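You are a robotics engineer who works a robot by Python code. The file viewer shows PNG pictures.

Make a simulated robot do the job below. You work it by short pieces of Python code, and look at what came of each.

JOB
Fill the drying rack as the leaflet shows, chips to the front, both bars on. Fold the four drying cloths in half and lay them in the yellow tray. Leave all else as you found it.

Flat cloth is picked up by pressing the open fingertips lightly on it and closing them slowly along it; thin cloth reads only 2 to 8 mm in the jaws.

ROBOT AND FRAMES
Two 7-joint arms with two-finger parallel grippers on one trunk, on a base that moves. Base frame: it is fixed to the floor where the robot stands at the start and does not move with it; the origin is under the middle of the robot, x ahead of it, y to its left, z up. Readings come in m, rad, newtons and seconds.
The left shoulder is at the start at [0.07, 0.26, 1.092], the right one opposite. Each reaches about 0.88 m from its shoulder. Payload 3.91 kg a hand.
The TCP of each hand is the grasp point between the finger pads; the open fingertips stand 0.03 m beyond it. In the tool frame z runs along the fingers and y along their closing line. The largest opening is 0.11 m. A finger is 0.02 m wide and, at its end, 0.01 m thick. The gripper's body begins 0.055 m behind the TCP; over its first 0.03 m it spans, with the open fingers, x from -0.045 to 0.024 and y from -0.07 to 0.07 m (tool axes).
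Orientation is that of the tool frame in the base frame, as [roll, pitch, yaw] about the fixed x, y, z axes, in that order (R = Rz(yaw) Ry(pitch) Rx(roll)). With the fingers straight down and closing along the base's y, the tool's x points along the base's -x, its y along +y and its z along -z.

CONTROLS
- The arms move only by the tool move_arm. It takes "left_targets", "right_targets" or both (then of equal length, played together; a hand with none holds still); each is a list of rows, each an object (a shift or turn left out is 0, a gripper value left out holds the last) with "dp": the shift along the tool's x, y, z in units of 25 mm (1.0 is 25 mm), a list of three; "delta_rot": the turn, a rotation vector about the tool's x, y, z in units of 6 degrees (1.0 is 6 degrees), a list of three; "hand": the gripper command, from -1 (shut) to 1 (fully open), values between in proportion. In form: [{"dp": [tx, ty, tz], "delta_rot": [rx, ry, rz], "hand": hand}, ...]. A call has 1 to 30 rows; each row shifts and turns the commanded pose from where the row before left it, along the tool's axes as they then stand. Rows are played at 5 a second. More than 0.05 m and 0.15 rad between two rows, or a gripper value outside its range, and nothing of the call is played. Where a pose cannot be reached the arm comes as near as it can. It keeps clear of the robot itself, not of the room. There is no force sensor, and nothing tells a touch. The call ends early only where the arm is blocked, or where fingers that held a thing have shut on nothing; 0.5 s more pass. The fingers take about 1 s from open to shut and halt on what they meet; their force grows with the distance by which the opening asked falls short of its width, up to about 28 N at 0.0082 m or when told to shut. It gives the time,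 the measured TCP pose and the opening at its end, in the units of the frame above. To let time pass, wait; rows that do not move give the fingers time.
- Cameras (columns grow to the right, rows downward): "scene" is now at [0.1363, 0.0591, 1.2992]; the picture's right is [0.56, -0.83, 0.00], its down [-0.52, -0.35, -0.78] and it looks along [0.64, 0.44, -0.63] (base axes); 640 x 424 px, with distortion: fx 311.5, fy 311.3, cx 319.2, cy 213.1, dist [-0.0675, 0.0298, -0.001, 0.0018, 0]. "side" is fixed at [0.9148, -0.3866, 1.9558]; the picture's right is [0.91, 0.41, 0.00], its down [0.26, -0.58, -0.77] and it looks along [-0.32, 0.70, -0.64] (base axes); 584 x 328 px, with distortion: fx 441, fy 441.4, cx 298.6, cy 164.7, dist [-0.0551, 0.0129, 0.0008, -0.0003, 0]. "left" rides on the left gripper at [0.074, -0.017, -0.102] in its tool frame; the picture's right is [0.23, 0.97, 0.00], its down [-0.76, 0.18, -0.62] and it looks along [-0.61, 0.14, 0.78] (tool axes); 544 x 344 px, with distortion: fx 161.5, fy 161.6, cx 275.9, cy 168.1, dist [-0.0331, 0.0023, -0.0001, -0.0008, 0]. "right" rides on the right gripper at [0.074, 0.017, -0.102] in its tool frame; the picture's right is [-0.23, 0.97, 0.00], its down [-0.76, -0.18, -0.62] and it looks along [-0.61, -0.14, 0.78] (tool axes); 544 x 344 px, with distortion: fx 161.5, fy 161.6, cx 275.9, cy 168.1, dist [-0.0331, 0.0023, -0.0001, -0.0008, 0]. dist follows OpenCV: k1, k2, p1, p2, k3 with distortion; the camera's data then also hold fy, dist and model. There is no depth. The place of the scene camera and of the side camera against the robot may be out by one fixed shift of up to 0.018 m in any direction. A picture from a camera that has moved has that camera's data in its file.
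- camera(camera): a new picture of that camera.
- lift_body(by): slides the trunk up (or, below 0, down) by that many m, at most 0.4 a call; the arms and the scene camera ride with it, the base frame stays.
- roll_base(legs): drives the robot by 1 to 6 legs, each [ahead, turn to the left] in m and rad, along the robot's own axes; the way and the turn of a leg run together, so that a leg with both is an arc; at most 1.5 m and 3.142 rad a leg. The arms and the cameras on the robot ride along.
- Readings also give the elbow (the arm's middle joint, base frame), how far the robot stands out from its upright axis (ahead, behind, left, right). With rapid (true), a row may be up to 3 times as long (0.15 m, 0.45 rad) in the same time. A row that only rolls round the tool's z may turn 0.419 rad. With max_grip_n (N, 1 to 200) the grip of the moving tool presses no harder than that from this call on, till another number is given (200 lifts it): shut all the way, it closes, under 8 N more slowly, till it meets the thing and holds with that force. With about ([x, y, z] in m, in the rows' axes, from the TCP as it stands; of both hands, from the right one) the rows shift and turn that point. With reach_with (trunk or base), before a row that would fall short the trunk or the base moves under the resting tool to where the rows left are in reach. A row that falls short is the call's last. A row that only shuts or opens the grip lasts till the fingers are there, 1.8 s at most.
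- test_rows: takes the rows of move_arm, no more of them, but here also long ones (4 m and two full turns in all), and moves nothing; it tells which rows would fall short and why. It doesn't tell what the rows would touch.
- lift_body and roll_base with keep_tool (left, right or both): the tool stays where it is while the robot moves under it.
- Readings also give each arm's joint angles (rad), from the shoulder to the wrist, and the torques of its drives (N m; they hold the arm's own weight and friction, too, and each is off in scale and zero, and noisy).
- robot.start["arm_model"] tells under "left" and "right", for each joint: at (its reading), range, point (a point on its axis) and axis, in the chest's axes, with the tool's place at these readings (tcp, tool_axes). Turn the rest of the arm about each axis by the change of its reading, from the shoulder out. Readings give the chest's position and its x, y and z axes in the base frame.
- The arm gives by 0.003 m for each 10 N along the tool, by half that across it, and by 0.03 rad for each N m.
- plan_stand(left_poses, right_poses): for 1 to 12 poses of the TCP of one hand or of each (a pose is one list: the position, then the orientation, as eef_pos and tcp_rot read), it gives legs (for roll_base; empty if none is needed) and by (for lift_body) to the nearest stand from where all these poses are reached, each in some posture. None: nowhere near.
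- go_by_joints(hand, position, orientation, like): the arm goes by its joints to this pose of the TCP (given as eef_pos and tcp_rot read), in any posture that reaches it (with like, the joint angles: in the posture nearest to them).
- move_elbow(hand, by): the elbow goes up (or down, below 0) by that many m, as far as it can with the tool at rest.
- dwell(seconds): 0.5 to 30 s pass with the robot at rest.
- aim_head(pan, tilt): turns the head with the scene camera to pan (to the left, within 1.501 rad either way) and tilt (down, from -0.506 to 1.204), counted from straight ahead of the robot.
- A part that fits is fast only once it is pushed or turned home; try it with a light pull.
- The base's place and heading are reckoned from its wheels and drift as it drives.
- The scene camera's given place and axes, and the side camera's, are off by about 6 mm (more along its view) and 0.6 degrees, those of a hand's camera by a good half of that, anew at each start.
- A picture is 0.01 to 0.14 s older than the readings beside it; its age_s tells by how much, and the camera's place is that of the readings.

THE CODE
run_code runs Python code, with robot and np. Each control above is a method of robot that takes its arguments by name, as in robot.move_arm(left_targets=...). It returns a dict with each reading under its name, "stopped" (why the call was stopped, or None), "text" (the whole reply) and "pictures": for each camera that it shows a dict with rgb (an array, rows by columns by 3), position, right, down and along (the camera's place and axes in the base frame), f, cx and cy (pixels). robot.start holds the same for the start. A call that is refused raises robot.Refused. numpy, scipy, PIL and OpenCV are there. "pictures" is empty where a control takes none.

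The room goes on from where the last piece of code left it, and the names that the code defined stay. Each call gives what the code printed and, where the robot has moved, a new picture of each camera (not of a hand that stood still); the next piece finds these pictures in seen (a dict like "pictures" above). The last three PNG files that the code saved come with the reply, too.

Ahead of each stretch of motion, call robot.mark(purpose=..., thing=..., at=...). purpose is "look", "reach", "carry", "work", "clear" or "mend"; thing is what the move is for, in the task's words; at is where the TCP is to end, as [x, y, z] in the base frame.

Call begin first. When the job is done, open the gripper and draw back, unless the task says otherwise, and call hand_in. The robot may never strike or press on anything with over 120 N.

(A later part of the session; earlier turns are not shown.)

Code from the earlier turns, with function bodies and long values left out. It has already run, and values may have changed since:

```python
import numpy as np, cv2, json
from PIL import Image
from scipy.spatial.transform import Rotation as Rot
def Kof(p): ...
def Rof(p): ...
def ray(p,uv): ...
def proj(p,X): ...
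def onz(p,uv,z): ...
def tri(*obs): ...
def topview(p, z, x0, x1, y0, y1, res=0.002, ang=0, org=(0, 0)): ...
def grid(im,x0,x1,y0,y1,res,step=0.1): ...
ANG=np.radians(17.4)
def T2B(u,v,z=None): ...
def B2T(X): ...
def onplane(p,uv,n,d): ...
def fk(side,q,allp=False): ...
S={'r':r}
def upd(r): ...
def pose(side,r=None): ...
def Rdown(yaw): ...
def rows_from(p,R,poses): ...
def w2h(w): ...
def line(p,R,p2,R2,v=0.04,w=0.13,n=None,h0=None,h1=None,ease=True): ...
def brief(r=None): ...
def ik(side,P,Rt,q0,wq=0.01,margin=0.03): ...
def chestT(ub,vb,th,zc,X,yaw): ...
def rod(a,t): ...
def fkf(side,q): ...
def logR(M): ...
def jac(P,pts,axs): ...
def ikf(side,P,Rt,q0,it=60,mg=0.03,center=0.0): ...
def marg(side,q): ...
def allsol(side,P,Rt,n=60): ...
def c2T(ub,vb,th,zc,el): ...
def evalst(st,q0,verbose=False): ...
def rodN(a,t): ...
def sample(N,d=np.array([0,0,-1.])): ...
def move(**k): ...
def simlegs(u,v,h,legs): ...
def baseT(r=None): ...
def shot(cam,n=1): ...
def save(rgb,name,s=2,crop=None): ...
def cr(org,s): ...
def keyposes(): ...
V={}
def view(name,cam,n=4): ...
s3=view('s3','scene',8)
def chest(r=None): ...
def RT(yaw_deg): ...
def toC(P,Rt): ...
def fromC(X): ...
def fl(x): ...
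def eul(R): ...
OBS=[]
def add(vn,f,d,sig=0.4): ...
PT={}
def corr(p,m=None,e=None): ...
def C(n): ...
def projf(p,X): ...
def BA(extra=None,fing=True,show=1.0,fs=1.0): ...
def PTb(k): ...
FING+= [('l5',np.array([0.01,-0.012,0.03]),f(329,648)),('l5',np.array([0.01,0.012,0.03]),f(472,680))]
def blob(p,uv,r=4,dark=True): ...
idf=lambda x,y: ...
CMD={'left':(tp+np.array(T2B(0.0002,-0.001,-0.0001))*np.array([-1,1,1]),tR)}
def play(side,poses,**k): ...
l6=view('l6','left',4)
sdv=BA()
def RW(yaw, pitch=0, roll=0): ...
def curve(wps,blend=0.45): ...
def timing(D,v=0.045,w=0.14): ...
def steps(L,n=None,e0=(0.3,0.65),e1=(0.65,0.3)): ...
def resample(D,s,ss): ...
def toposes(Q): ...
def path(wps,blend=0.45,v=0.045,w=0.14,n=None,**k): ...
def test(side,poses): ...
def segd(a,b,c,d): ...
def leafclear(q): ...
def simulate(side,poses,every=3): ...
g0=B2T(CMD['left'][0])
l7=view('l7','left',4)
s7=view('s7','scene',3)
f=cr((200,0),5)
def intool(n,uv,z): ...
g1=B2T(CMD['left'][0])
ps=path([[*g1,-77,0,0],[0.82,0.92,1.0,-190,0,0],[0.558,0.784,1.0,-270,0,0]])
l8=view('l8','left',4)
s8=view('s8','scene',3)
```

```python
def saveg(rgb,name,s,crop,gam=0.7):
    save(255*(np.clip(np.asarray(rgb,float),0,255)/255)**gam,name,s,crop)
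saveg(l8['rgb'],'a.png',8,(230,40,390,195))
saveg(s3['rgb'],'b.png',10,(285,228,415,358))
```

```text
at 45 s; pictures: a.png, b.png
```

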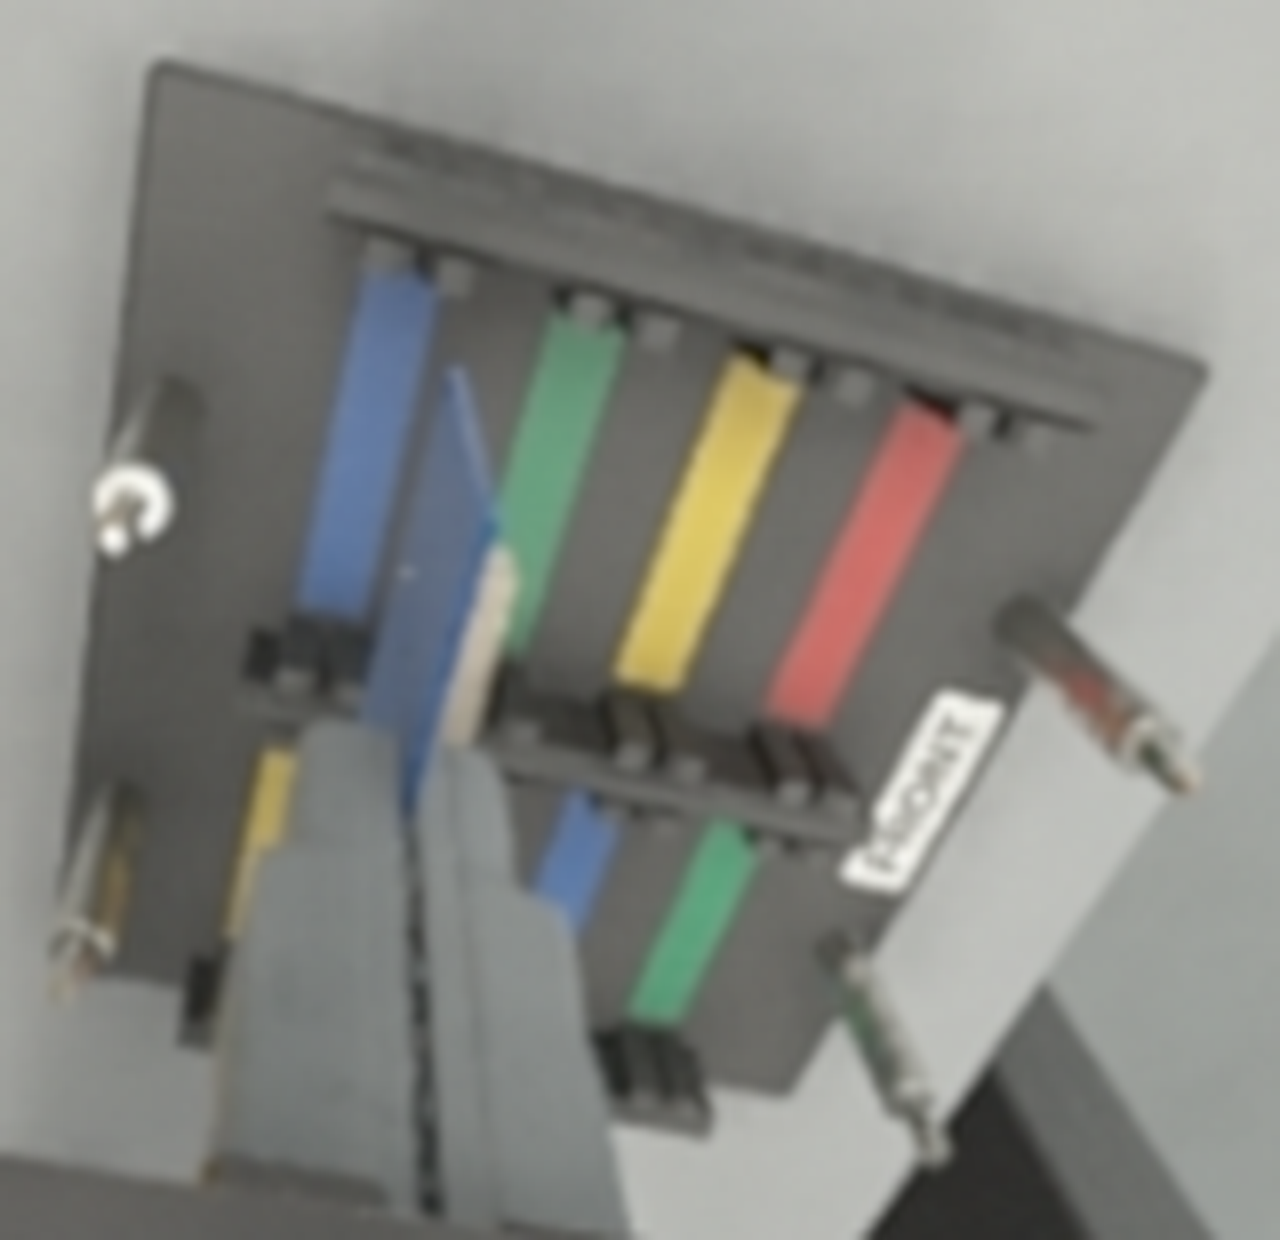

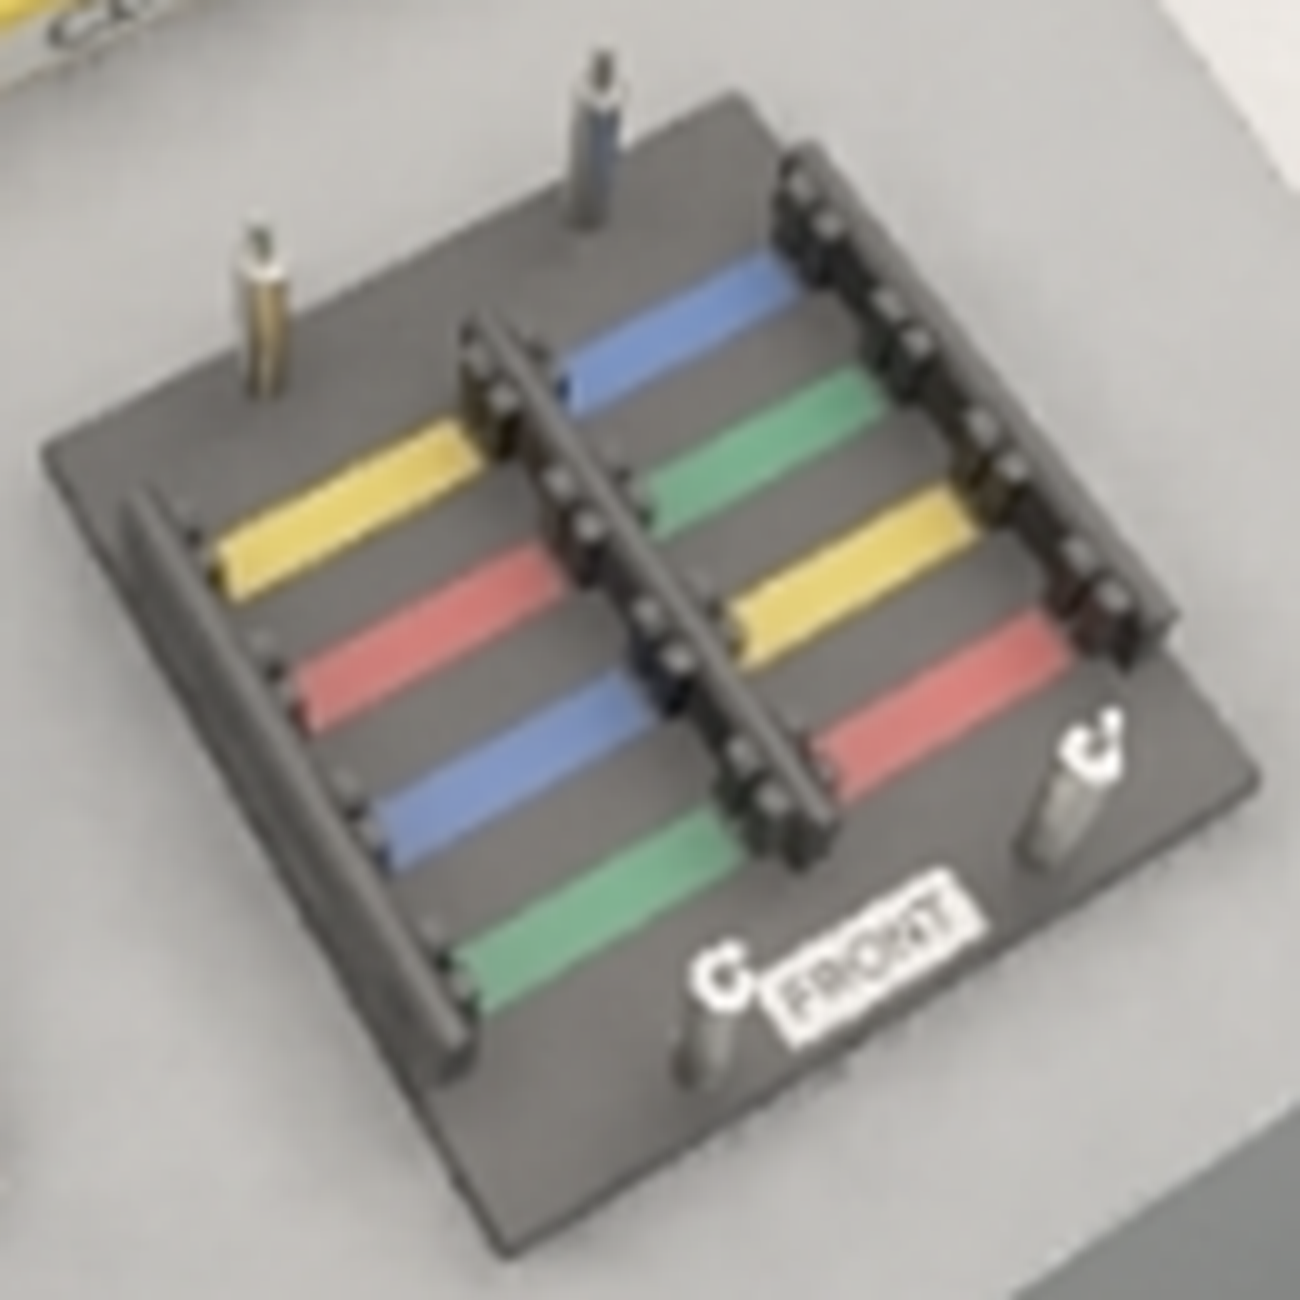

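```python
f=cr((230,40),8)
add('l8',f,dict(zip(['rR%d'%i for i in range(8)],[(390,250),(455,273),(590,308),(656,331),(790,363),(852,382),(978,421),(1031,437)])),0.5)
add('l8',f,{'pBR':(113,540),'pFR':(1187,780),'pFL':(935,1150),'pBL':(62,988),'sBR':(133,503),'sFR':(1150,748),'sBL':(85,940),'sFL':(912,1100),'aBR':(945,690),'aFR':(1005,705),'aFL':(897,893),'aBL':(840,880),'kBR':(153,60),'kFR':(1212,368),'kFL':(790,1095)},0.5)
g=cr((285,228),10)
add('s3',g,dict(zip(['rR%d'%i for i in range(8)],[(800,183),(826,223),(888,303),(918,342),(984,427),(1013,468),(1081,553),(1114,598)])),0.4)
add('s3',g,{'sBL':(262,270),'sBR':(600,98),'sFL':(723,978),'sFR':(1092,750),'pBL':(259,232),'pBR':(603,55),'pFL':(738,950),'pFR':(1117,715),'aBR':(947,866),'aFR':(990,922),'aFL':(797,1049),'aBL':(757,990),'kBL':(42,450),'kBR':(736,90),'kFR':(1263,775),'kFL':(507,1252)},0.4)
add('l3',cr((45,0),8),{'aBR':(218,173),'aFR':(168,132),'aFL':(240,18),'aBL':(297,75)},0.6)
add('l8',idf,{'b2a':blob(l8,(80,174.5),2.5)},0.4)
FING+=[('l7',np.array([0.0395,0,0.015]),cr((200,0),5)(461,524)),('l7',np.array([0.0395,0,0.075]),cr((200,0),5)(435,430))]
def same(P,names,s=0.0004):
    z=np.array([P[k][2] for k in names if k in P]);return list((z-z.mean())/s)
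def extra(P):
    o=same(P,[a+b+c for a in 'LR' for b in '1234' for c in 'lr'])+same(P,['rR%d'%i for i in range(8)])+same(P,['pBR','pFR','pFL','pBL'])+same(P,['sBR','sFR','sFL','sBL'])
    o+=same(P,['aBR','aFR','aFL','aBL','kBR','kFR','kFL','kBL'])+same(P,['b1a','b2a','b2b','b1c1','b1c2','b2c1','b2c2'])
    return o
sdv=BA(extra)
for k in PT:
    if k[0] in 'rpsakhb':print(k,B2T(PT[k]),(sdv[k]*1000).round(1))
for k in ('R1','R2','R3','R4','L3','L4'):print(k,PTb(k),np.linalg.norm(PT[k+'l']-PT[k+'r']).round(4))
zr=PT['rR0'][2]
print([B2T(onz(C('l8'),f(*x),zr)) for x in [(292,679),(349,692),(524,730),(632,755),(686,770),(792,790),(842,805),(643,1100),(688,1107)]])
print([B2T(onz(C('s3'),g(*x),zr)) for x in [(479,358),(503,402),(560,483),(589,526),(650,615),(680,660),(742,753),(775,800)]])
```

```text
Traceback (most recent call last):
  File "code33", line 9, in <module>
    add('l8',idf,{'b2a':blob(l8,(80,174.5),2.5)},0.4)
                        ~~~~^^^^^^^^^^^^^^^^^^^
  File "code27", line 8, in blob
    xs,ys=np.meshgrid(np.arange(int(x)-r-1,int(x)+r+3),np.arange(int(y)-r-1,int(y)+r+3));w=g[np.clip(ys,0,g.shape[0]-1),np.clip(xs,0,g.shape[1]-1)];m=np.hypot(xs-x,ys-y)<=r
                                                                                           ~^^^^^^^^^^^^^^^^^^^^^^^^^^^^^^^^^^^^^^^^^^^^^^^^^^^^^^^
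IndexError: arrays used as indices must be of integer (or boolean) type
at 45 s; pictures: none, as the robot has not moved
```

```python
add('l8',idf,{'b2a':blob(l8,(80,174.5),2)},0.5)
FING+=[('l7',np.array([0.0395,0,0.015]),cr((200,0),5)(461,524)),('l7',np.array([0.0395,0,0.075]),cr((200,0),5)(435,430))]
def same(P,names,s=0.0004):
    z=np.array([P[k][2] for k in names if k in P]);return list((z-z.mean())/s)
def extra(P):
    o=same(P,[a+b+c for a in 'LR' for b in '1234' for c in 'lr'])+same(P,['rR%d'%i for i in range(8)])+same(P,['pBR','pFR','pFL','pBL'])+same(P,['sBR','sFR','sFL','sBL'])
    o+=same(P,['aBR','aFR','aFL','aBL','kBR','kFR','kFL','kBL'])+same(P,['b1a','b2a','b2b','b1c1','b1c2','b2c1','b2c2'])
    return o
sdv=BA(extra)
for k in PT:
    if k[0] in 'rpsakhb':print(k,B2T(PT[k]),(sdv[k]*1000).round(1))
for k in ('R1','R2','R3','R4','L3','L4'):print(k,PTb(k),np.linalg.norm(PT[k+'l']-PT[k+'r']).round(4))
zr=PT['rR0'][2]
print(np.array([B2T(onz(C('l8'),f(*x),zr)) for x in [(292,679),(349,692),(524,730),(632,755),(686,770),(792,790),(842,805),(643,1100),(688,1107)]]))
print(np.array([B2T(onz(C('s3'),g(*x),zr)) for x in [(479,358),(503,402),(560,483),(589,526),(650,615),(680,660),(742,753),(775,800)]]))
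```

```text
rms px 4.74 fing [[0.2, -0.0], [-0.0, 2.2], [-0.1, -0.5], [-0.2, 1.1], [1.7, -0.3], [-0.6, -0.9], [-0.7, -0.2], [-0.1, -0.6]]
left [-0.0022  0.0006  0.0019 -0.0096  0.0056 -0.003 ] +- [0.0005 0.0005 0.001  0.002  0.0017 0.0021]
scene [-0.0021 -0.0031  0.0007  0.0055  0.0026  0.    ] +- [0.0028 0.0031 0.0022 0.0042 0.0036 0.0024]
big [('l3', 'R1r', [-1.0, 0.7]), ('l4', 'pBL', [0.2, -1.3]), ('l4', 'kBL', [-1.4, 0.4]), ('l5', 'pBR', [0.2, -1.6]), ('l7', 'L2r', [1.6, -0.2]), ('l8', 'b2a', [80.8, 20.2])]
b2b [0.9682 1.0563 0.829 ] [0.9 0.8 1.3]
hFL [0.8302 1.3494 0.8206] [1.7 1.9 3.4]
hFR [0.8734 1.1551 0.8221] [0.7 0.8 1.6]
b2c1 [0.9826 1.0641 0.829 ] [1.2 1.  1.3]
b2c2 [0.9794 1.0443 0.8289] [1.2 1.  1.3]
pBL [0.5984 0.872  0.9051] [0.8 1.  1.2]
pBR [0.5994 0.7842 0.9052] [0.8 0.8 1.3]
pFR [0.4164 0.7796 0.905 ] [1.1 1.  1.3]
kBL [0.6113 0.9276 0.8265] [1.  1.1 1.4]
kBR [0.612  0.7296 0.8267] [0.9 0.9 1.5]
kFR [0.4041 0.7266 0.8267] [1.3 1.1 1.4]
b1c1 [0.7739 1.2308 0.829 ] [0.7 0.7 1.3]
b1c2 [0.7943 1.232  0.8289] [0.6 0.6 1.3]
b1a [0.783  1.2432 0.8289] [0.6 0.5 1.3]
b2a [0.7872 1.0844 0.8288] [0.5 0.9 1.3]
rR0 [0.5671 0.7439 0.8576] [1.  0.9 1.5]
rR1 [0.5556 0.7445 0.8576] [0.9 0.9 1.5]
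rR2 [0.5318 0.7439 0.8576] [1.  0.9 1.5]
rR3 [0.5198 0.7443 0.8576] [1.  0.9 1.5]
rR4 [0.4952 0.7433 0.8575] [1.1 0.9 1.5]
rR5 [0.4836 0.7434 0.8575] [1.1 0.9 1.5]
rR6 [0.4591 0.7433 0.8576] [1.1 1.  1.5]
rR7 [0.4478 0.7433 0.8575] [1.2 1.  1.5]
pFL [0.4148 0.8698 0.9051] [1.1 1.1 1.3]
sBR [0.5984 0.7842 0.8882] [0.9 0.8 1.4]
sFR [0.4152 0.781  0.8884] [1.3 1.  1.4]
sBL [0.5969 0.873  0.888 ] [0.9 1.  1.4]
sFL [0.4145 0.8708 0.8882] [1.2 1.2 1.4]
aBR [0.4216 0.8005 0.8269] [1.2 1.1 1.4]
aFR [0.407  0.7997 0.827 ] [1.2 1.1 1.4]
aFL [0.4064 0.8512 0.8269] [1.2 1.1 1.4]
aBL [0.4219 0.8517 0.8268] [1.2 1.2 1.4]
kFL [0.4016 0.9247 0.8267] [1.2 1.3 1.5]
R1 (array([0.8878, 1.2137, 0.8831]), np.float64(13.314071659774422)) 0.0791
R2 (array([0.918 , 1.221 , 0.8831]), np.float64(13.177878722214052)) 0.079
R3 (array([0.9577, 1.2303, 0.8831]), np.float64(13.064734916456095)) 0.0792
R4 (array([0.9878, 1.2373, 0.883 ]), np.float64(13.031598735178578)) 0.0788
L3 (array([0.9325, 1.3163, 0.883 ]), np.float64(13.459997985446998)) 0.0786
L4 (array([0.9674, 1.3245, 0.8831]), np.float64(13.20506060945799)) 0.0791
[[0.5667 0.821  0.8576]
 [0.555  0.8209 0.8576]
 [0.5185 0.8202 0.8576]
 [0.495  0.82   0.8576]
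 [0.4828 0.8205 0.8576]
 [0.4592 0.8193 0.8576]
 [0.4472 0.8199 0.8576]
 [0.4571 0.9098 0.8576]
 [0.445  0.9093 0.8576]]
[[0.5667 0.8342 0.8576]
 [0.5544 0.8352 0.8576]
 [0.531  0.8345 0.8576]
 [0.519  0.8344 0.8576]
 [0.4946 0.8339 0.8576]
 [0.4827 0.8339 0.8576]
 [0.4586 0.8338 0.8576]
 [0.4466 0.8335 0.8576]]
at 45 s; pictures: none, as the robot has not moved
```

```python
OBS[:]=[o for o in OBS if not(o[0]=='l8' and o[1]=='b2a')]
RK=dict(c=np.array([0.5070,0.8271]),a=0.85)
def rk(x,y):
    a=np.radians(RK['a']);return RK['c']+x*np.array([np.cos(a),np.sin(a)])+y*np.array([-np.sin(a),np.cos(a)])
def slot(col,row): return rk(0.054-0.036*row,0.045 if col=='L' else -0.045)
print([slot(c,r).round(4) for c in 'RL' for r in range(4)])
def sync(side,k=0.75):
    p,R=CMD[side];a,b=pose(side);CMD[side]=(p+k*(a-p),cv2.Rodrigues(k*logR(b@R.T))[0]@R)
def goto(side,P,Rt,**k):
    return play(side,line(*CMD[side],P,Rt,**k))
sync('left')
sl=slot('R',0);RR=RW(-270+RK['a'])
goto('left',T2B(*sl,0.938),RR,v=0.03)
l9=view('l9','left',4)
def overlay(n,pts,name,s,crop,gam=0.7,lines=None):
    p=C(n) if isinstance(n,str) else n
    im=Image.fromarray((255*(np.clip(p['rgb'],0,255)/255)**gam).astype(np.uint8)).crop(crop);im=np.array(im.resize((im.width*s,im.height*s),Image.LANCZOS))
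    tr=lambda X:((projf(p,np.array(X))-crop[:2])+0.5)*s-0.5
    if len(pts):
        for x in tr(pts):cv2.drawMarker(im,(int(round(x[0])),int(round(x[1]))),(255,0,255),cv2.MARKER_CROSS,9,1)
    for L in (lines or []):
        q=tr(np.linspace(L[0],L[1],10));cv2.polylines(im,[np.round(q).astype(np.int32)],False,(0,255,255),1)
    Image.fromarray(im).save(name)
def rackpts():
    o=[T2B(*rk(0.054-0.036*r+d,y),0.8576) for r in range(4) for d in(-0.006,0.006) for y in(-0.0832,-0.0068,0.0068,0.0832)]
    return o+[T2B(*rk(x,y),z) for x in(-0.0915,0.0915) for y in(-0.045,0.045) for z in(0.8882,0.905)]
overlay('l9',rackpts(),'a.png',7,(215,25,385,195))
```

```text
[array([0.5617, 0.7829]), array([0.5257, 0.7824]), array([0.4897, 0.7818]), array([0.4537, 0.7813]), array([0.5603, 0.8729]), array([0.5243, 0.8724]), array([0.4883, 0.8718]), array([0.4523, 0.8713])]
left T [0.5616 0.7829 0.938 ] err mm [-0. -0.  0.] mrad [-0.  9. -8.] w 0.0004 q [1.578, 0.021, -2.037, 1.543, -1.1, 0.024, -0.846] elb [0.674 0.963 1.309] zc 1.3207 t 46.5
at 47 s; pictures: scene, left, side, a.png
```

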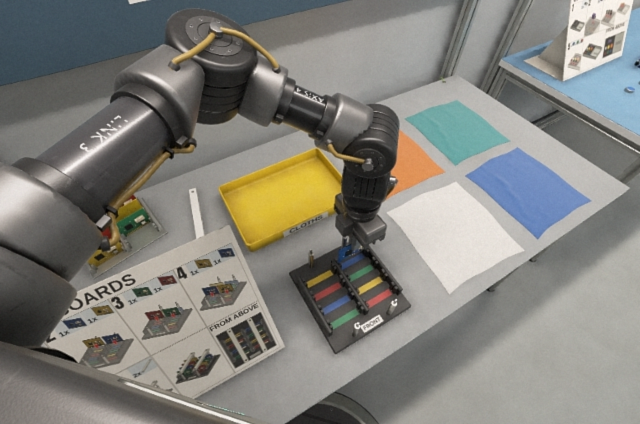

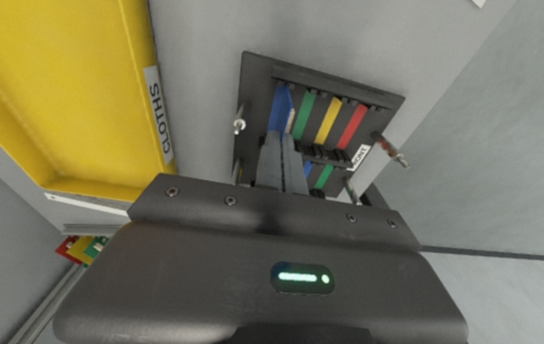

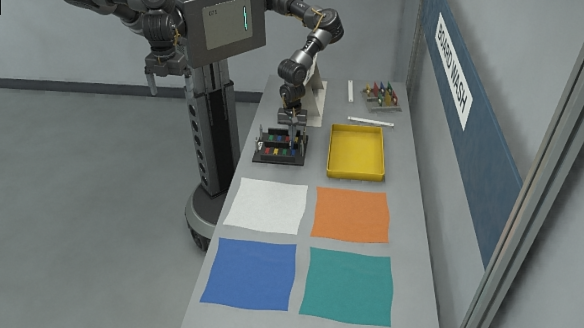

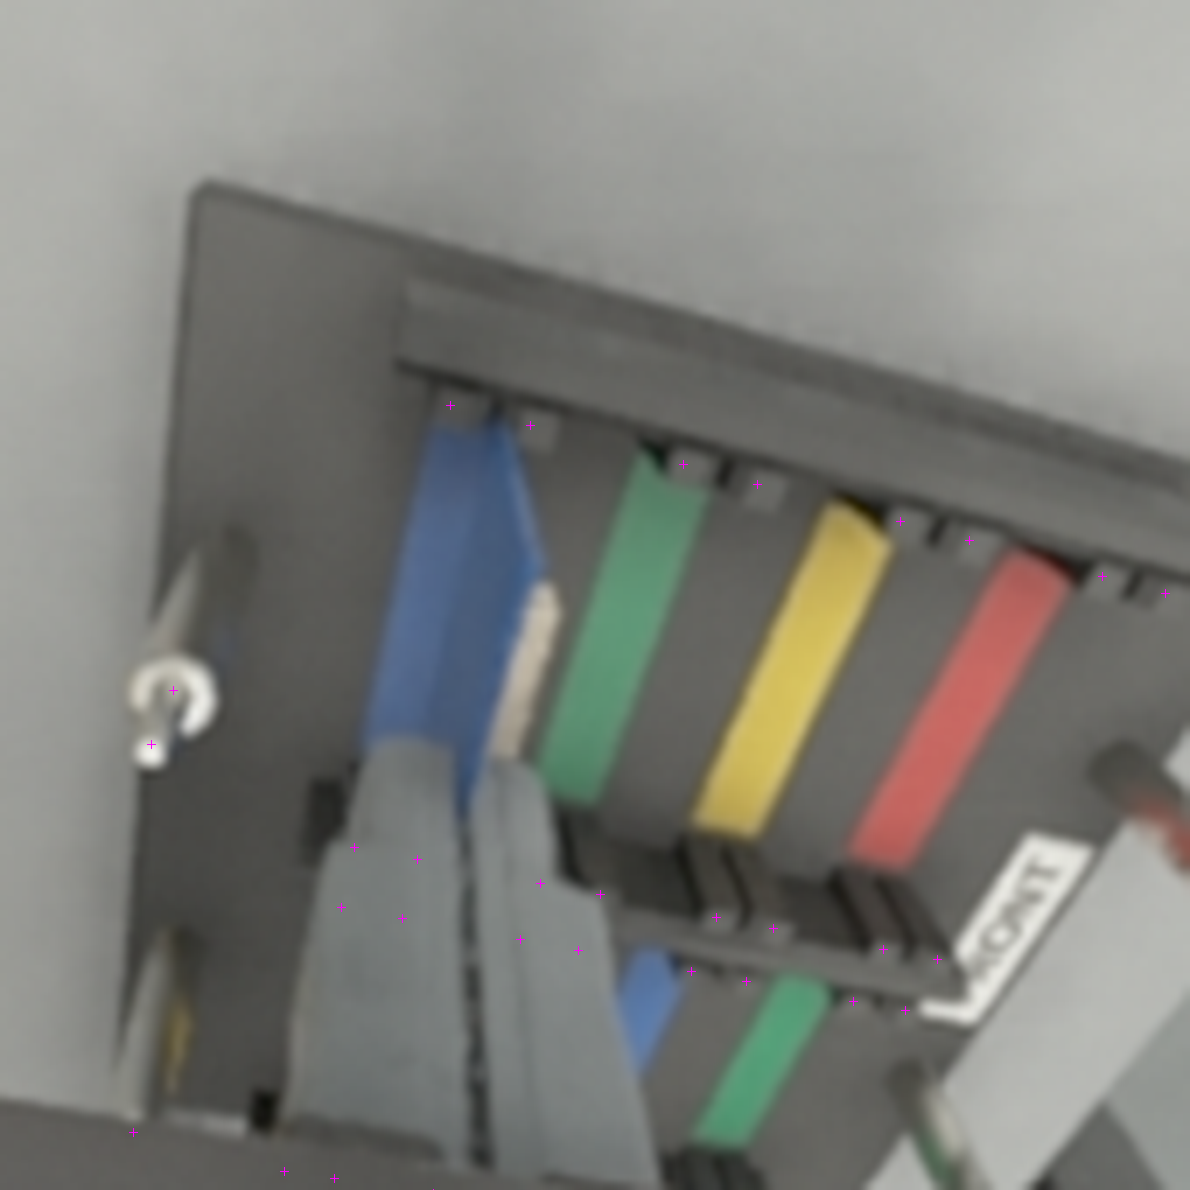

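```python
p,R=CMD['left'];CMD['left']=(p,cv2.Rodrigues(T2B(0,0.0045,-0.0053))[0]@R)
RK['c']=np.array([0.5064,0.8272]);sl=slot('R',0)
goto('left',T2B(*sl,0.9025),RR,n=6)
l10=view('l10','left',3);overlay('l10',rackpts(),'a.png',7,(215,25,385,195))
s10=view('s10','scene',3);save(s10['rgb'],'b.png',7,(270,205,420,360))
```

```text
left T [0.5614 0.7822 0.9056] err mm [ 0.3 -0.8  3.1] mrad [-7. -2.  1.] w 0.0004 q [1.515, 0.005, -2.07, 1.484, -1.065, -0.017, -0.871] elb [0.668 0.959 1.285] zc 1.3208 t 48.1
at 48 s; pictures: scene, left, side, a.png, b.png
```

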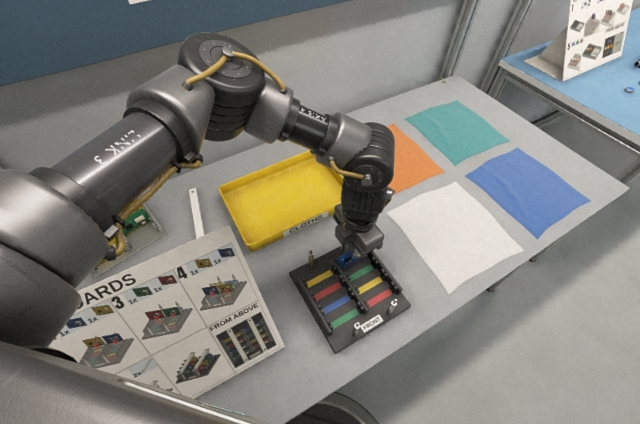

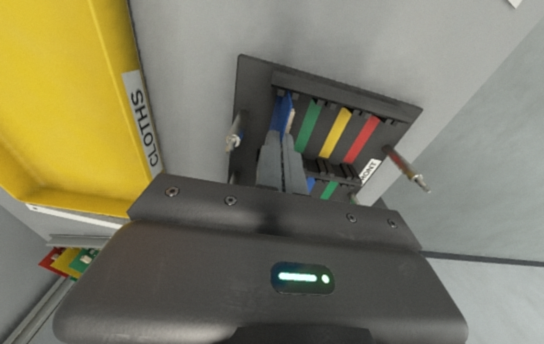

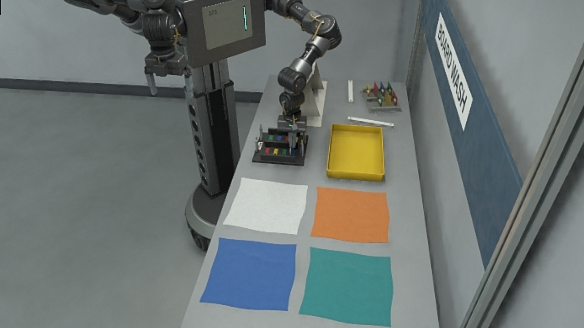

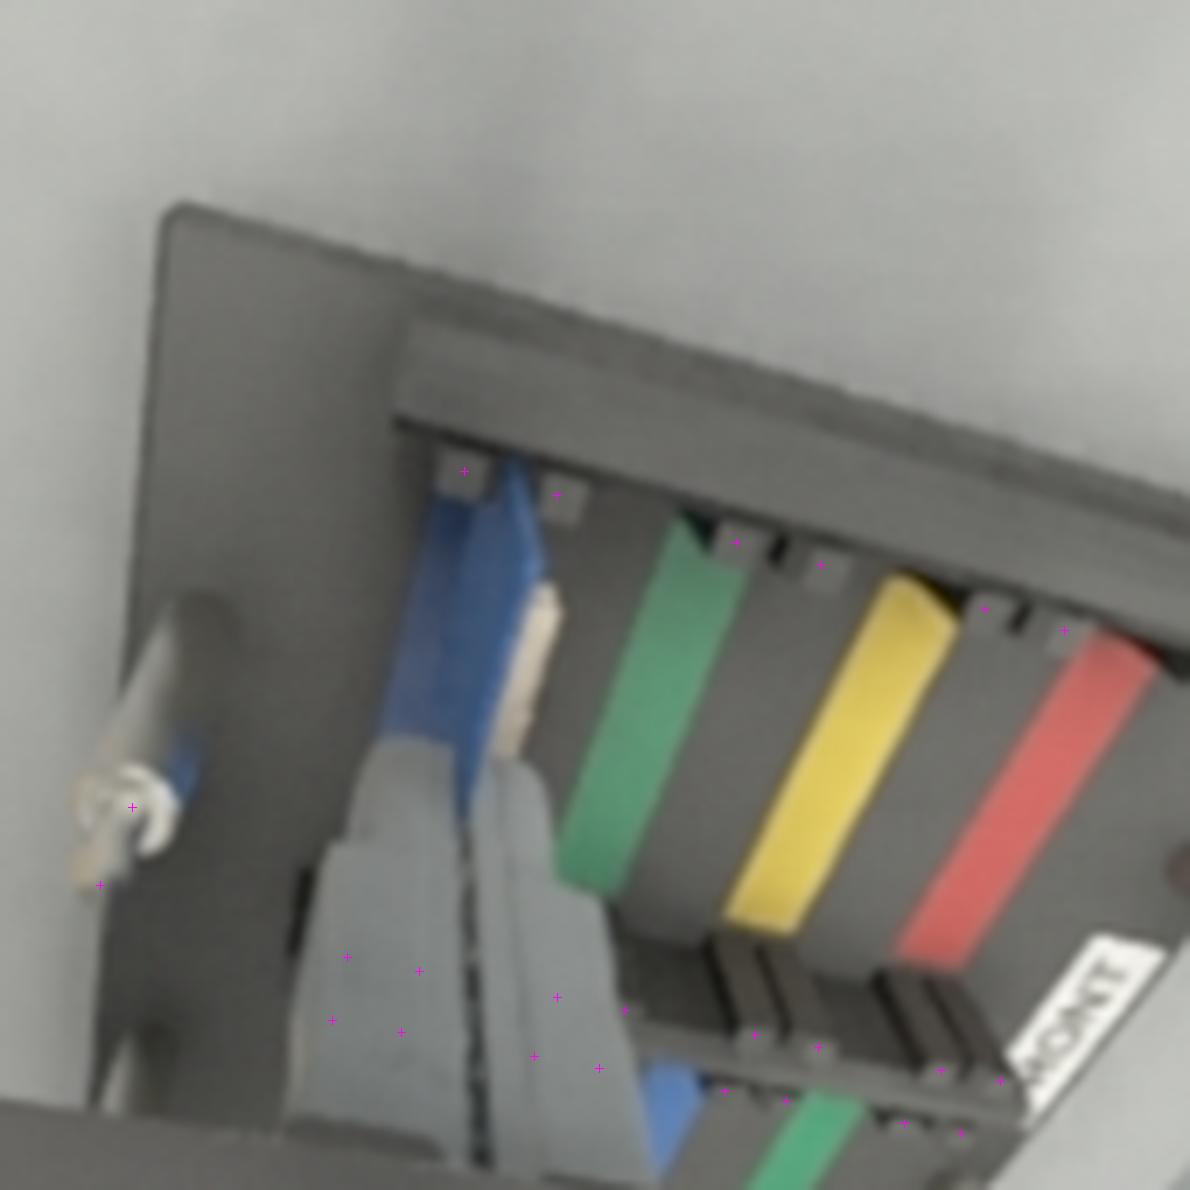

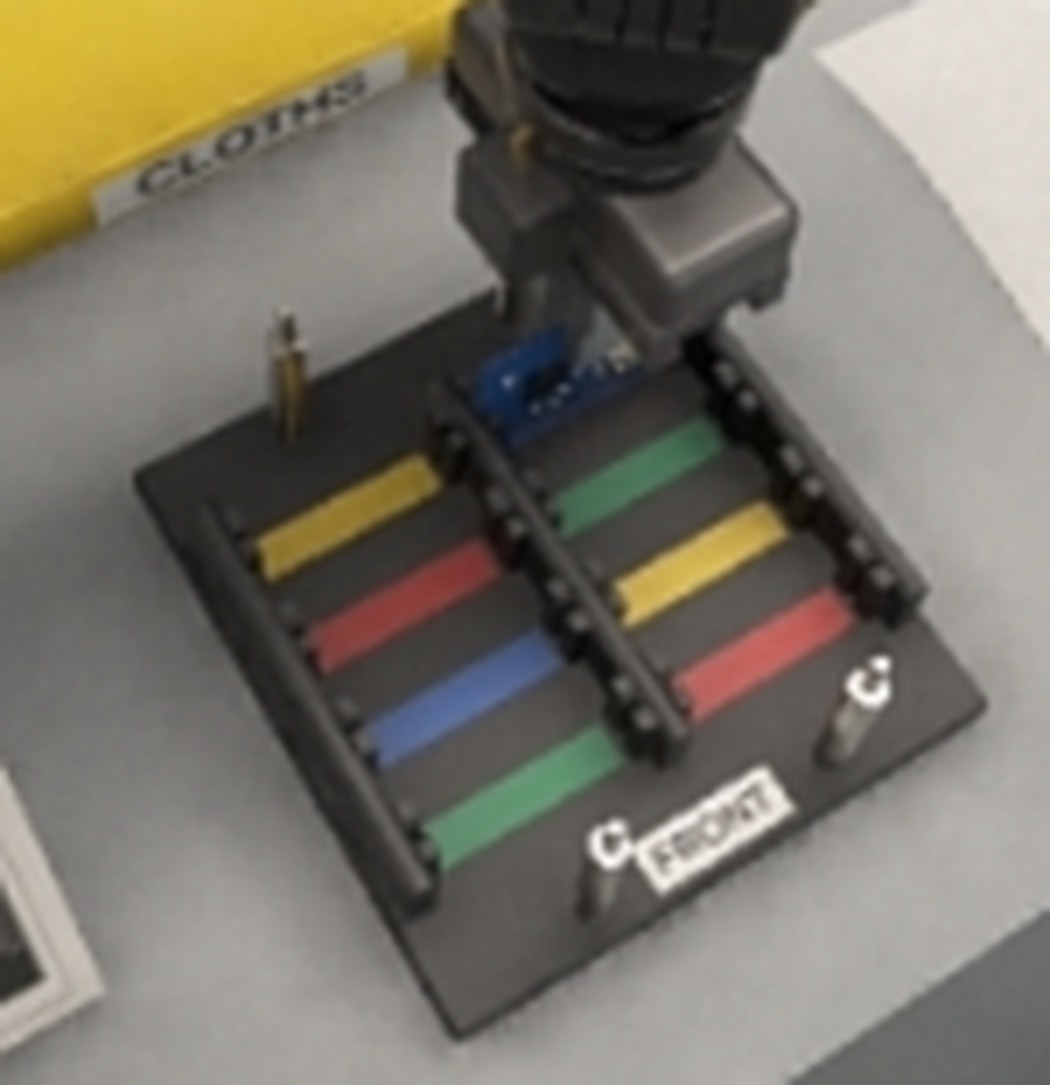

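```python
f=cr((215,25),7)
add('l9',f,{'rR0':(456,405),'rR1':(537,428),'rR2':(691,467),'rR3':(763,488),'rR4':(907,524),'rR5':(977,544),'rR6':(1107,578),'rR7':(1165,597),'sBR':(173,696),'pBR':(150,750),'kBR':(197,178),'aBR':(1031,832),'aFR':(1095,848),'aFL':(970,1025),'aBL':(915,1010)},0.5)
add('l10',f,{'rR0':(463,472),'rR1':(563,498),'rR2':(738,543),'rR3':(828,568),'rR4':(985,610),'rR5':(1068,633),'sBR':(127,810),'pBR':(88,882),'kBR':(170,200),'aBR':(1100,933),'aFR':(1167,950)},0.5)
sdv=BA(extra)
for k in ('R2l','rR0','rR7','sBR','pBR','sFR','aBR','kBR','hFR','hFL','b1a'):print(k,B2T(PT[k]),(sdv[k]*1000).round(1))
g=cr((55,165),7);p7=V['l7'];n=p7['Rt'][:,1]
for xy in [(318,350),(415,458),(552,222),(630,325),(446,348),(499,317)]:
    X=onplane(C('s7'),g(*xy),n,n@p7['tcp']);print(p7['Rt'].T@(X-p7['tcp']))
print(intool('l10',f(547,570),0.015),intool('l9',f(547,570),0.015))
d10=view('d10','side',6);saveg(d10['rgb'],'a.png',14,(245,105,320,175))
saveg(l10['rgb'],'b.png',6,(330,80,450,215))
print(S['r']['left_joint torques'])
```

```text
rms px 0.33 fing [[0.2, 0.0], [0.0, 2.3], [-0.1, -0.6], [-0.1, 1.1], [1.8, -0.3], [-0.6, -0.9], [-0.7, -0.2], [-0.1, -0.6]]
left [-0.0022  0.0008  0.0019 -0.0081  0.0051 -0.002 ] +- [0.0004 0.0005 0.001  0.0019 0.0015 0.0019]
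scene [-0.0047 -0.003  -0.0006  0.0056  0.0055 -0.    ] +- [0.0028 0.0031 0.0021 0.0042 0.0036 0.0023]
big [('l3', 'R1r', [-1.0, 0.7]), ('l4', 'pBL', [0.4, -1.2]), ('l4', 'kBL', [-1.4, 0.5]), ('l5', 'pBR', [0.6, -1.4]), ('l7', 'L2r', [1.6, -0.2])]
R2l [0.9088 1.2595 0.8834] [0.7 0.5 1.3]
rR0 [0.5676 0.7444 0.8577] [0.6 0.6 1.3]
rR7 [0.4477 0.7436 0.8575] [1.  0.7 1.3]
sBR [0.5991 0.7843 0.8878] [0.5 0.6 1.3]
pBR [0.5996 0.784  0.9048] [0.5 0.6 1.1]
sFR [0.4149 0.7817 0.8881] [1.1 0.9 1.3]
aBR [0.4216 0.8012 0.827 ] [1.  0.8 1.2]
kBR [0.6116 0.7287 0.8267] [0.6 0.6 1.3]
hFR [0.8732 1.1554 0.8223] [0.7 0.7 1.6]
hFL [0.8303 1.3496 0.8207] [1.7 1.9 3.4]
b1a [0.7831 1.2435 0.8294] [0.6 0.5 1.3]
[ 0.0388 -0.      0.0162]
[ 0.0403 -0.      0.0774]
[-0.0391  0.      0.0173]
[-0.0394 -0.      0.0747]
[ 0.0103 -0.      0.0418]
[-0.0082 -0.      0.0416]
[0.0377 0.002  0.015 ] [0.0377 0.0019 0.015 ]
[13.57, -0.95, 5.63, 0.5, -0.26, 0.47, -0.03]
at 48 s; pictures: a.png, b.png
```

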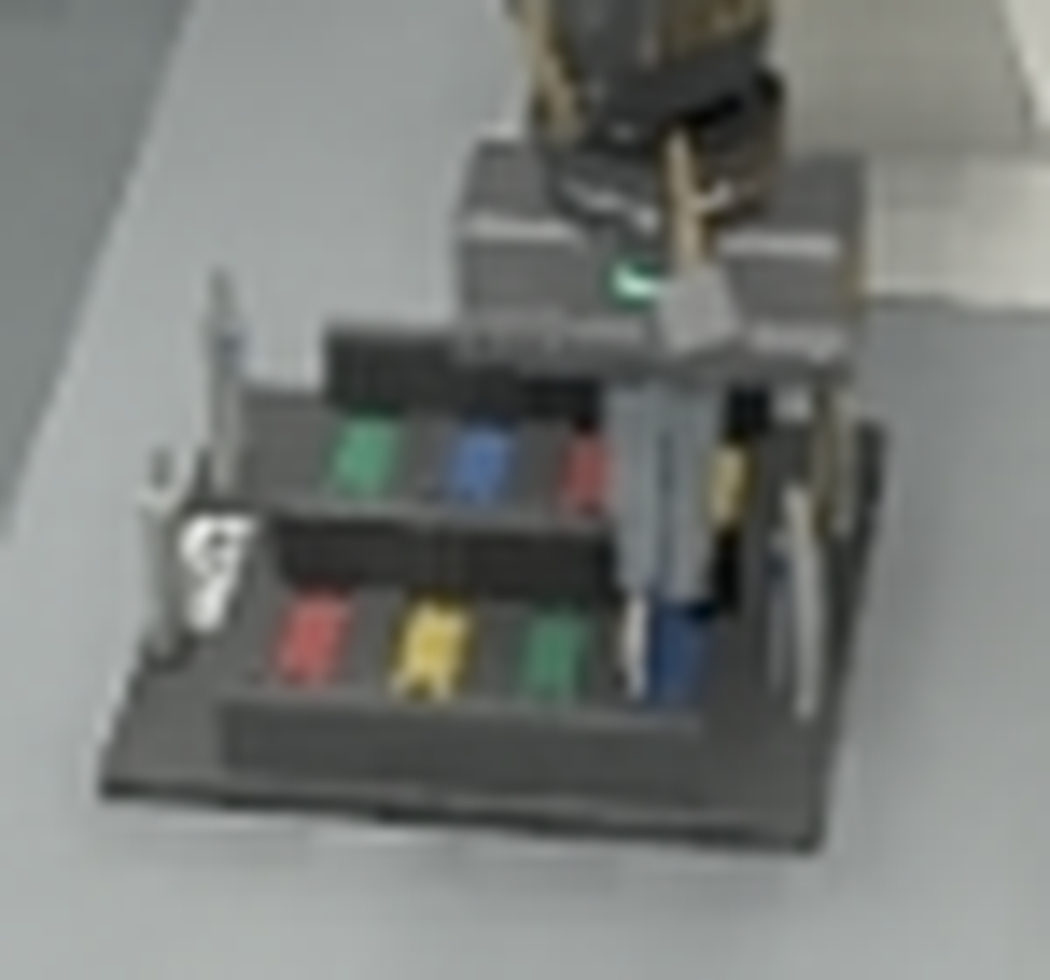

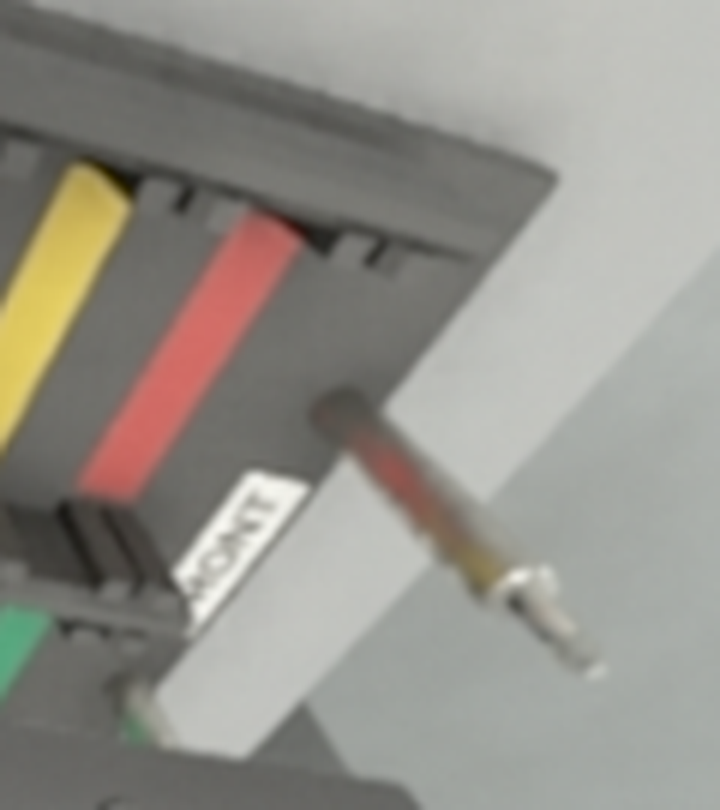

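```python
robot.mark(purpose="work",thing="blue board",at=fl(T2B(*sl,0.903)))
goto('left',T2B(*sl,0.899),RR,n=2);print(S['r']['left_joint torques'])
l11=view('l11','left',3);overlay('l11',rackpts(),'a.png',7,(215,25,385,195))
```

```text
left T [0.5612 0.782  0.9053] err mm [ 0.2 -1.1  6.3] mrad [-2. -4.  1.] w 0.0004 q [1.515, 0.0, -2.072, 1.475, -1.068, -0.014, -0.874] elb [0.667 0.958 1.285] zc 1.3208 t 48.6
[10.6, -1.51, 3.85, 0.68, -0.03, 0.25, 0.07]
at 49 s; pictures: scene, side, a.png
```

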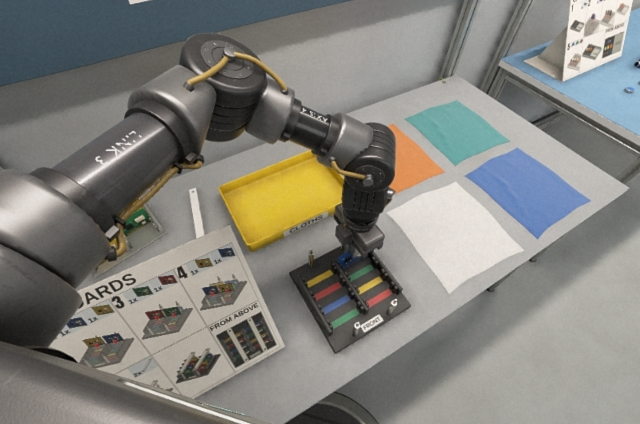

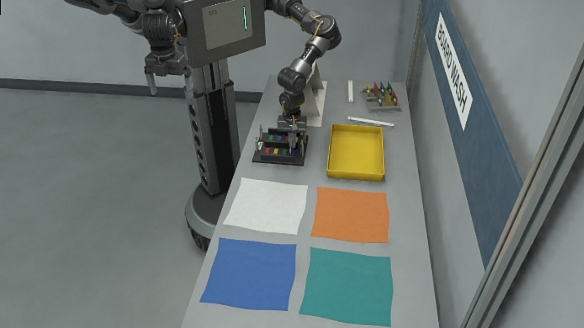

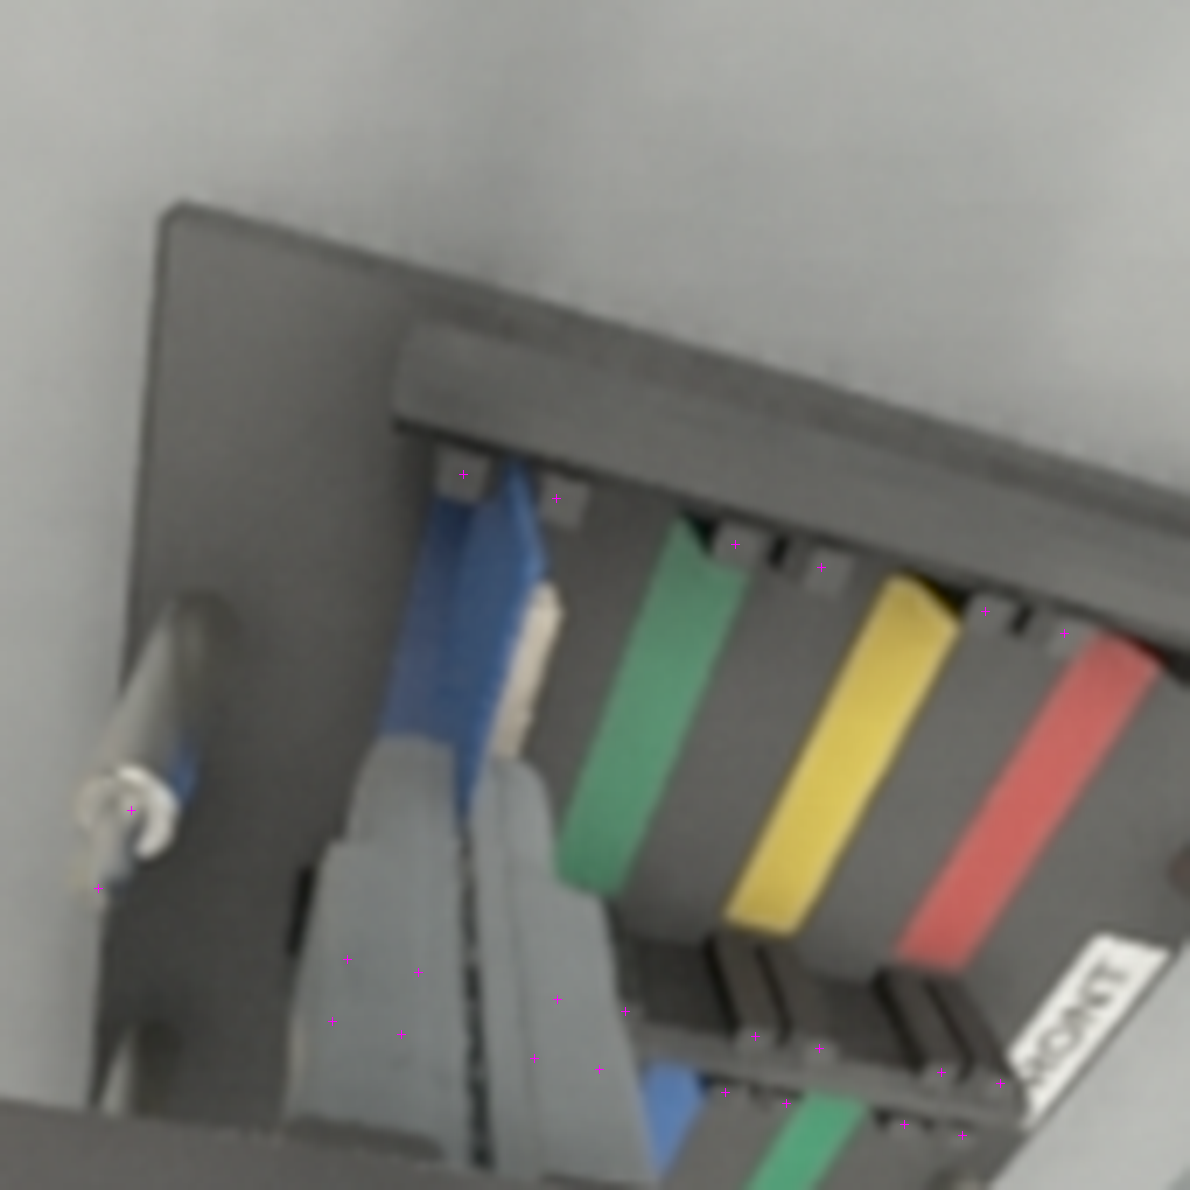

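```python
goto('left',T2B(*sl,0.9088),RR,n=2);print(S['r']['left_joint torques'])
l12=view('l12','left',3);overlay('l12',rackpts(),'a.png',7,(215,25,385,195))
```

```text
left T [0.5613 0.7823 0.9079] err mm [ 0.3 -0.7 -0.9] mrad [-9. -2. -1.] w 0.0004 q [1.52, 0.007, -2.065, 1.494, -1.07, -0.021, -0.866] elb [0.67  0.96  1.287] zc 1.3205 t 49.4
[15.29, -0.2, 7.86, 0.6, -0.33, 0.4, 0.05]
at 49 s; pictures: scene, side, a.png
```

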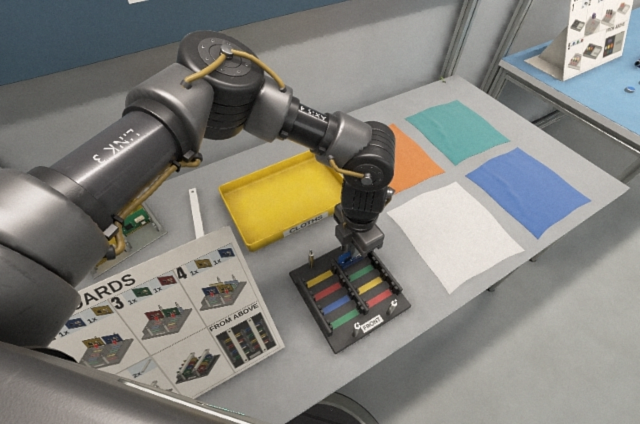

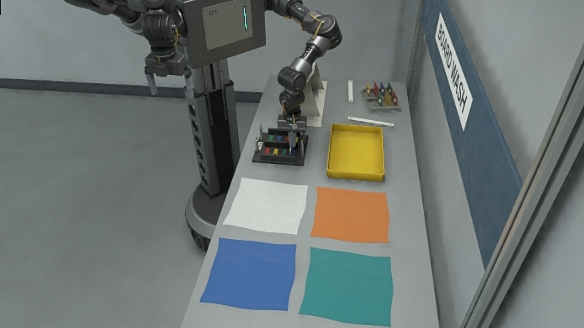

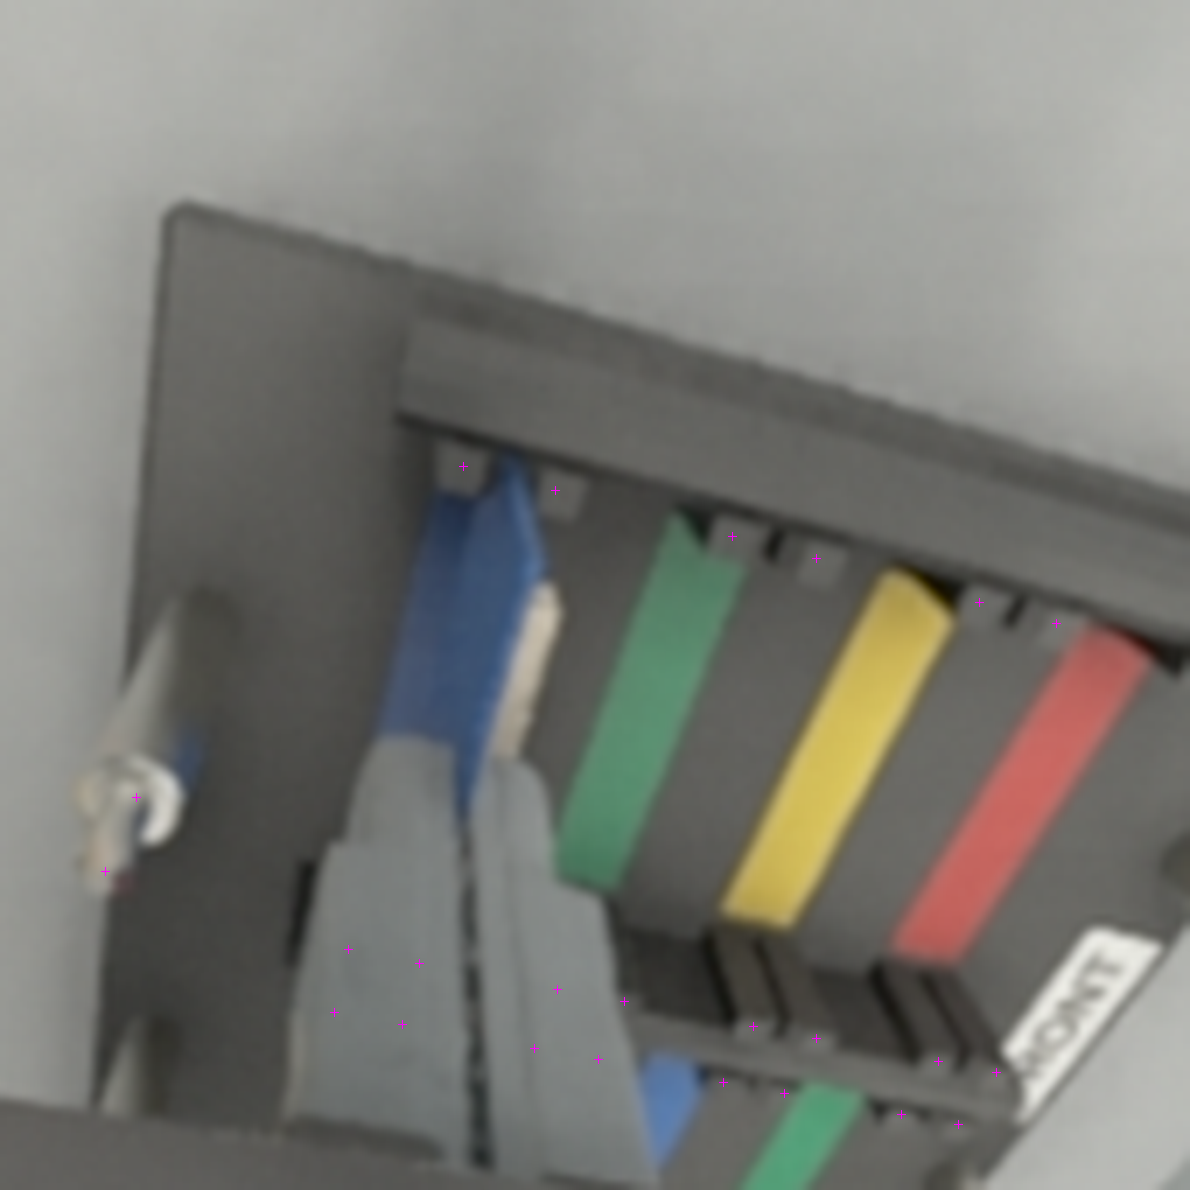

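```python
sp=T2B(sl[0],sl[1]-0.0015,0.902)
goto('left',sp,RR,n=2);print(S['r']['left_joint torques'])
l13=view('l13','left',2)
robot.mark(purpose="clear",thing="blue board",at=fl(T2B(sl[0],sl[1]-0.0015,0.96)))
sp2=sp+[0,0,0.002]
play('left',[(sp2,RR,w2h(0.022)),(sp2,RR,w2h(0.022))]+line(sp2,RR,sp2+[0,0,0.056],RR,n=3))
l14=view('l14','left',4);overlay('l14',rackpts(),'a.png',7,(215,25,385,195))
s14=view('s14','scene',3);save(s14['rgb'],'b.png',7,(270,205,420,360))
```

```text
left T [0.5614 0.7818 0.9054] err mm [0.3 0.3 3.4] mrad [ 0. -4.  1.] w 0.0004 q [1.513, -0.002, -2.07, 1.471, -1.072, -0.012, -0.874] elb [0.667 0.957 1.284] zc 1.3209 t 50.0
[13.64, -2.5, 6.75, -1.03, 0.6, -0.02, 0.0]
left T [0.5617 0.7818 0.9601] err mm [0.6 0.3 0.1] mrad [-2. -4.  1.] w 0.0225 q [1.625, 0.021, -2.026, 1.576, -1.117, 0.049, -0.805] elb [0.673 0.962 1.328] zc 1.321 t 51.5
at 52 s; pictures: scene, left, side, a.png, b.png
```

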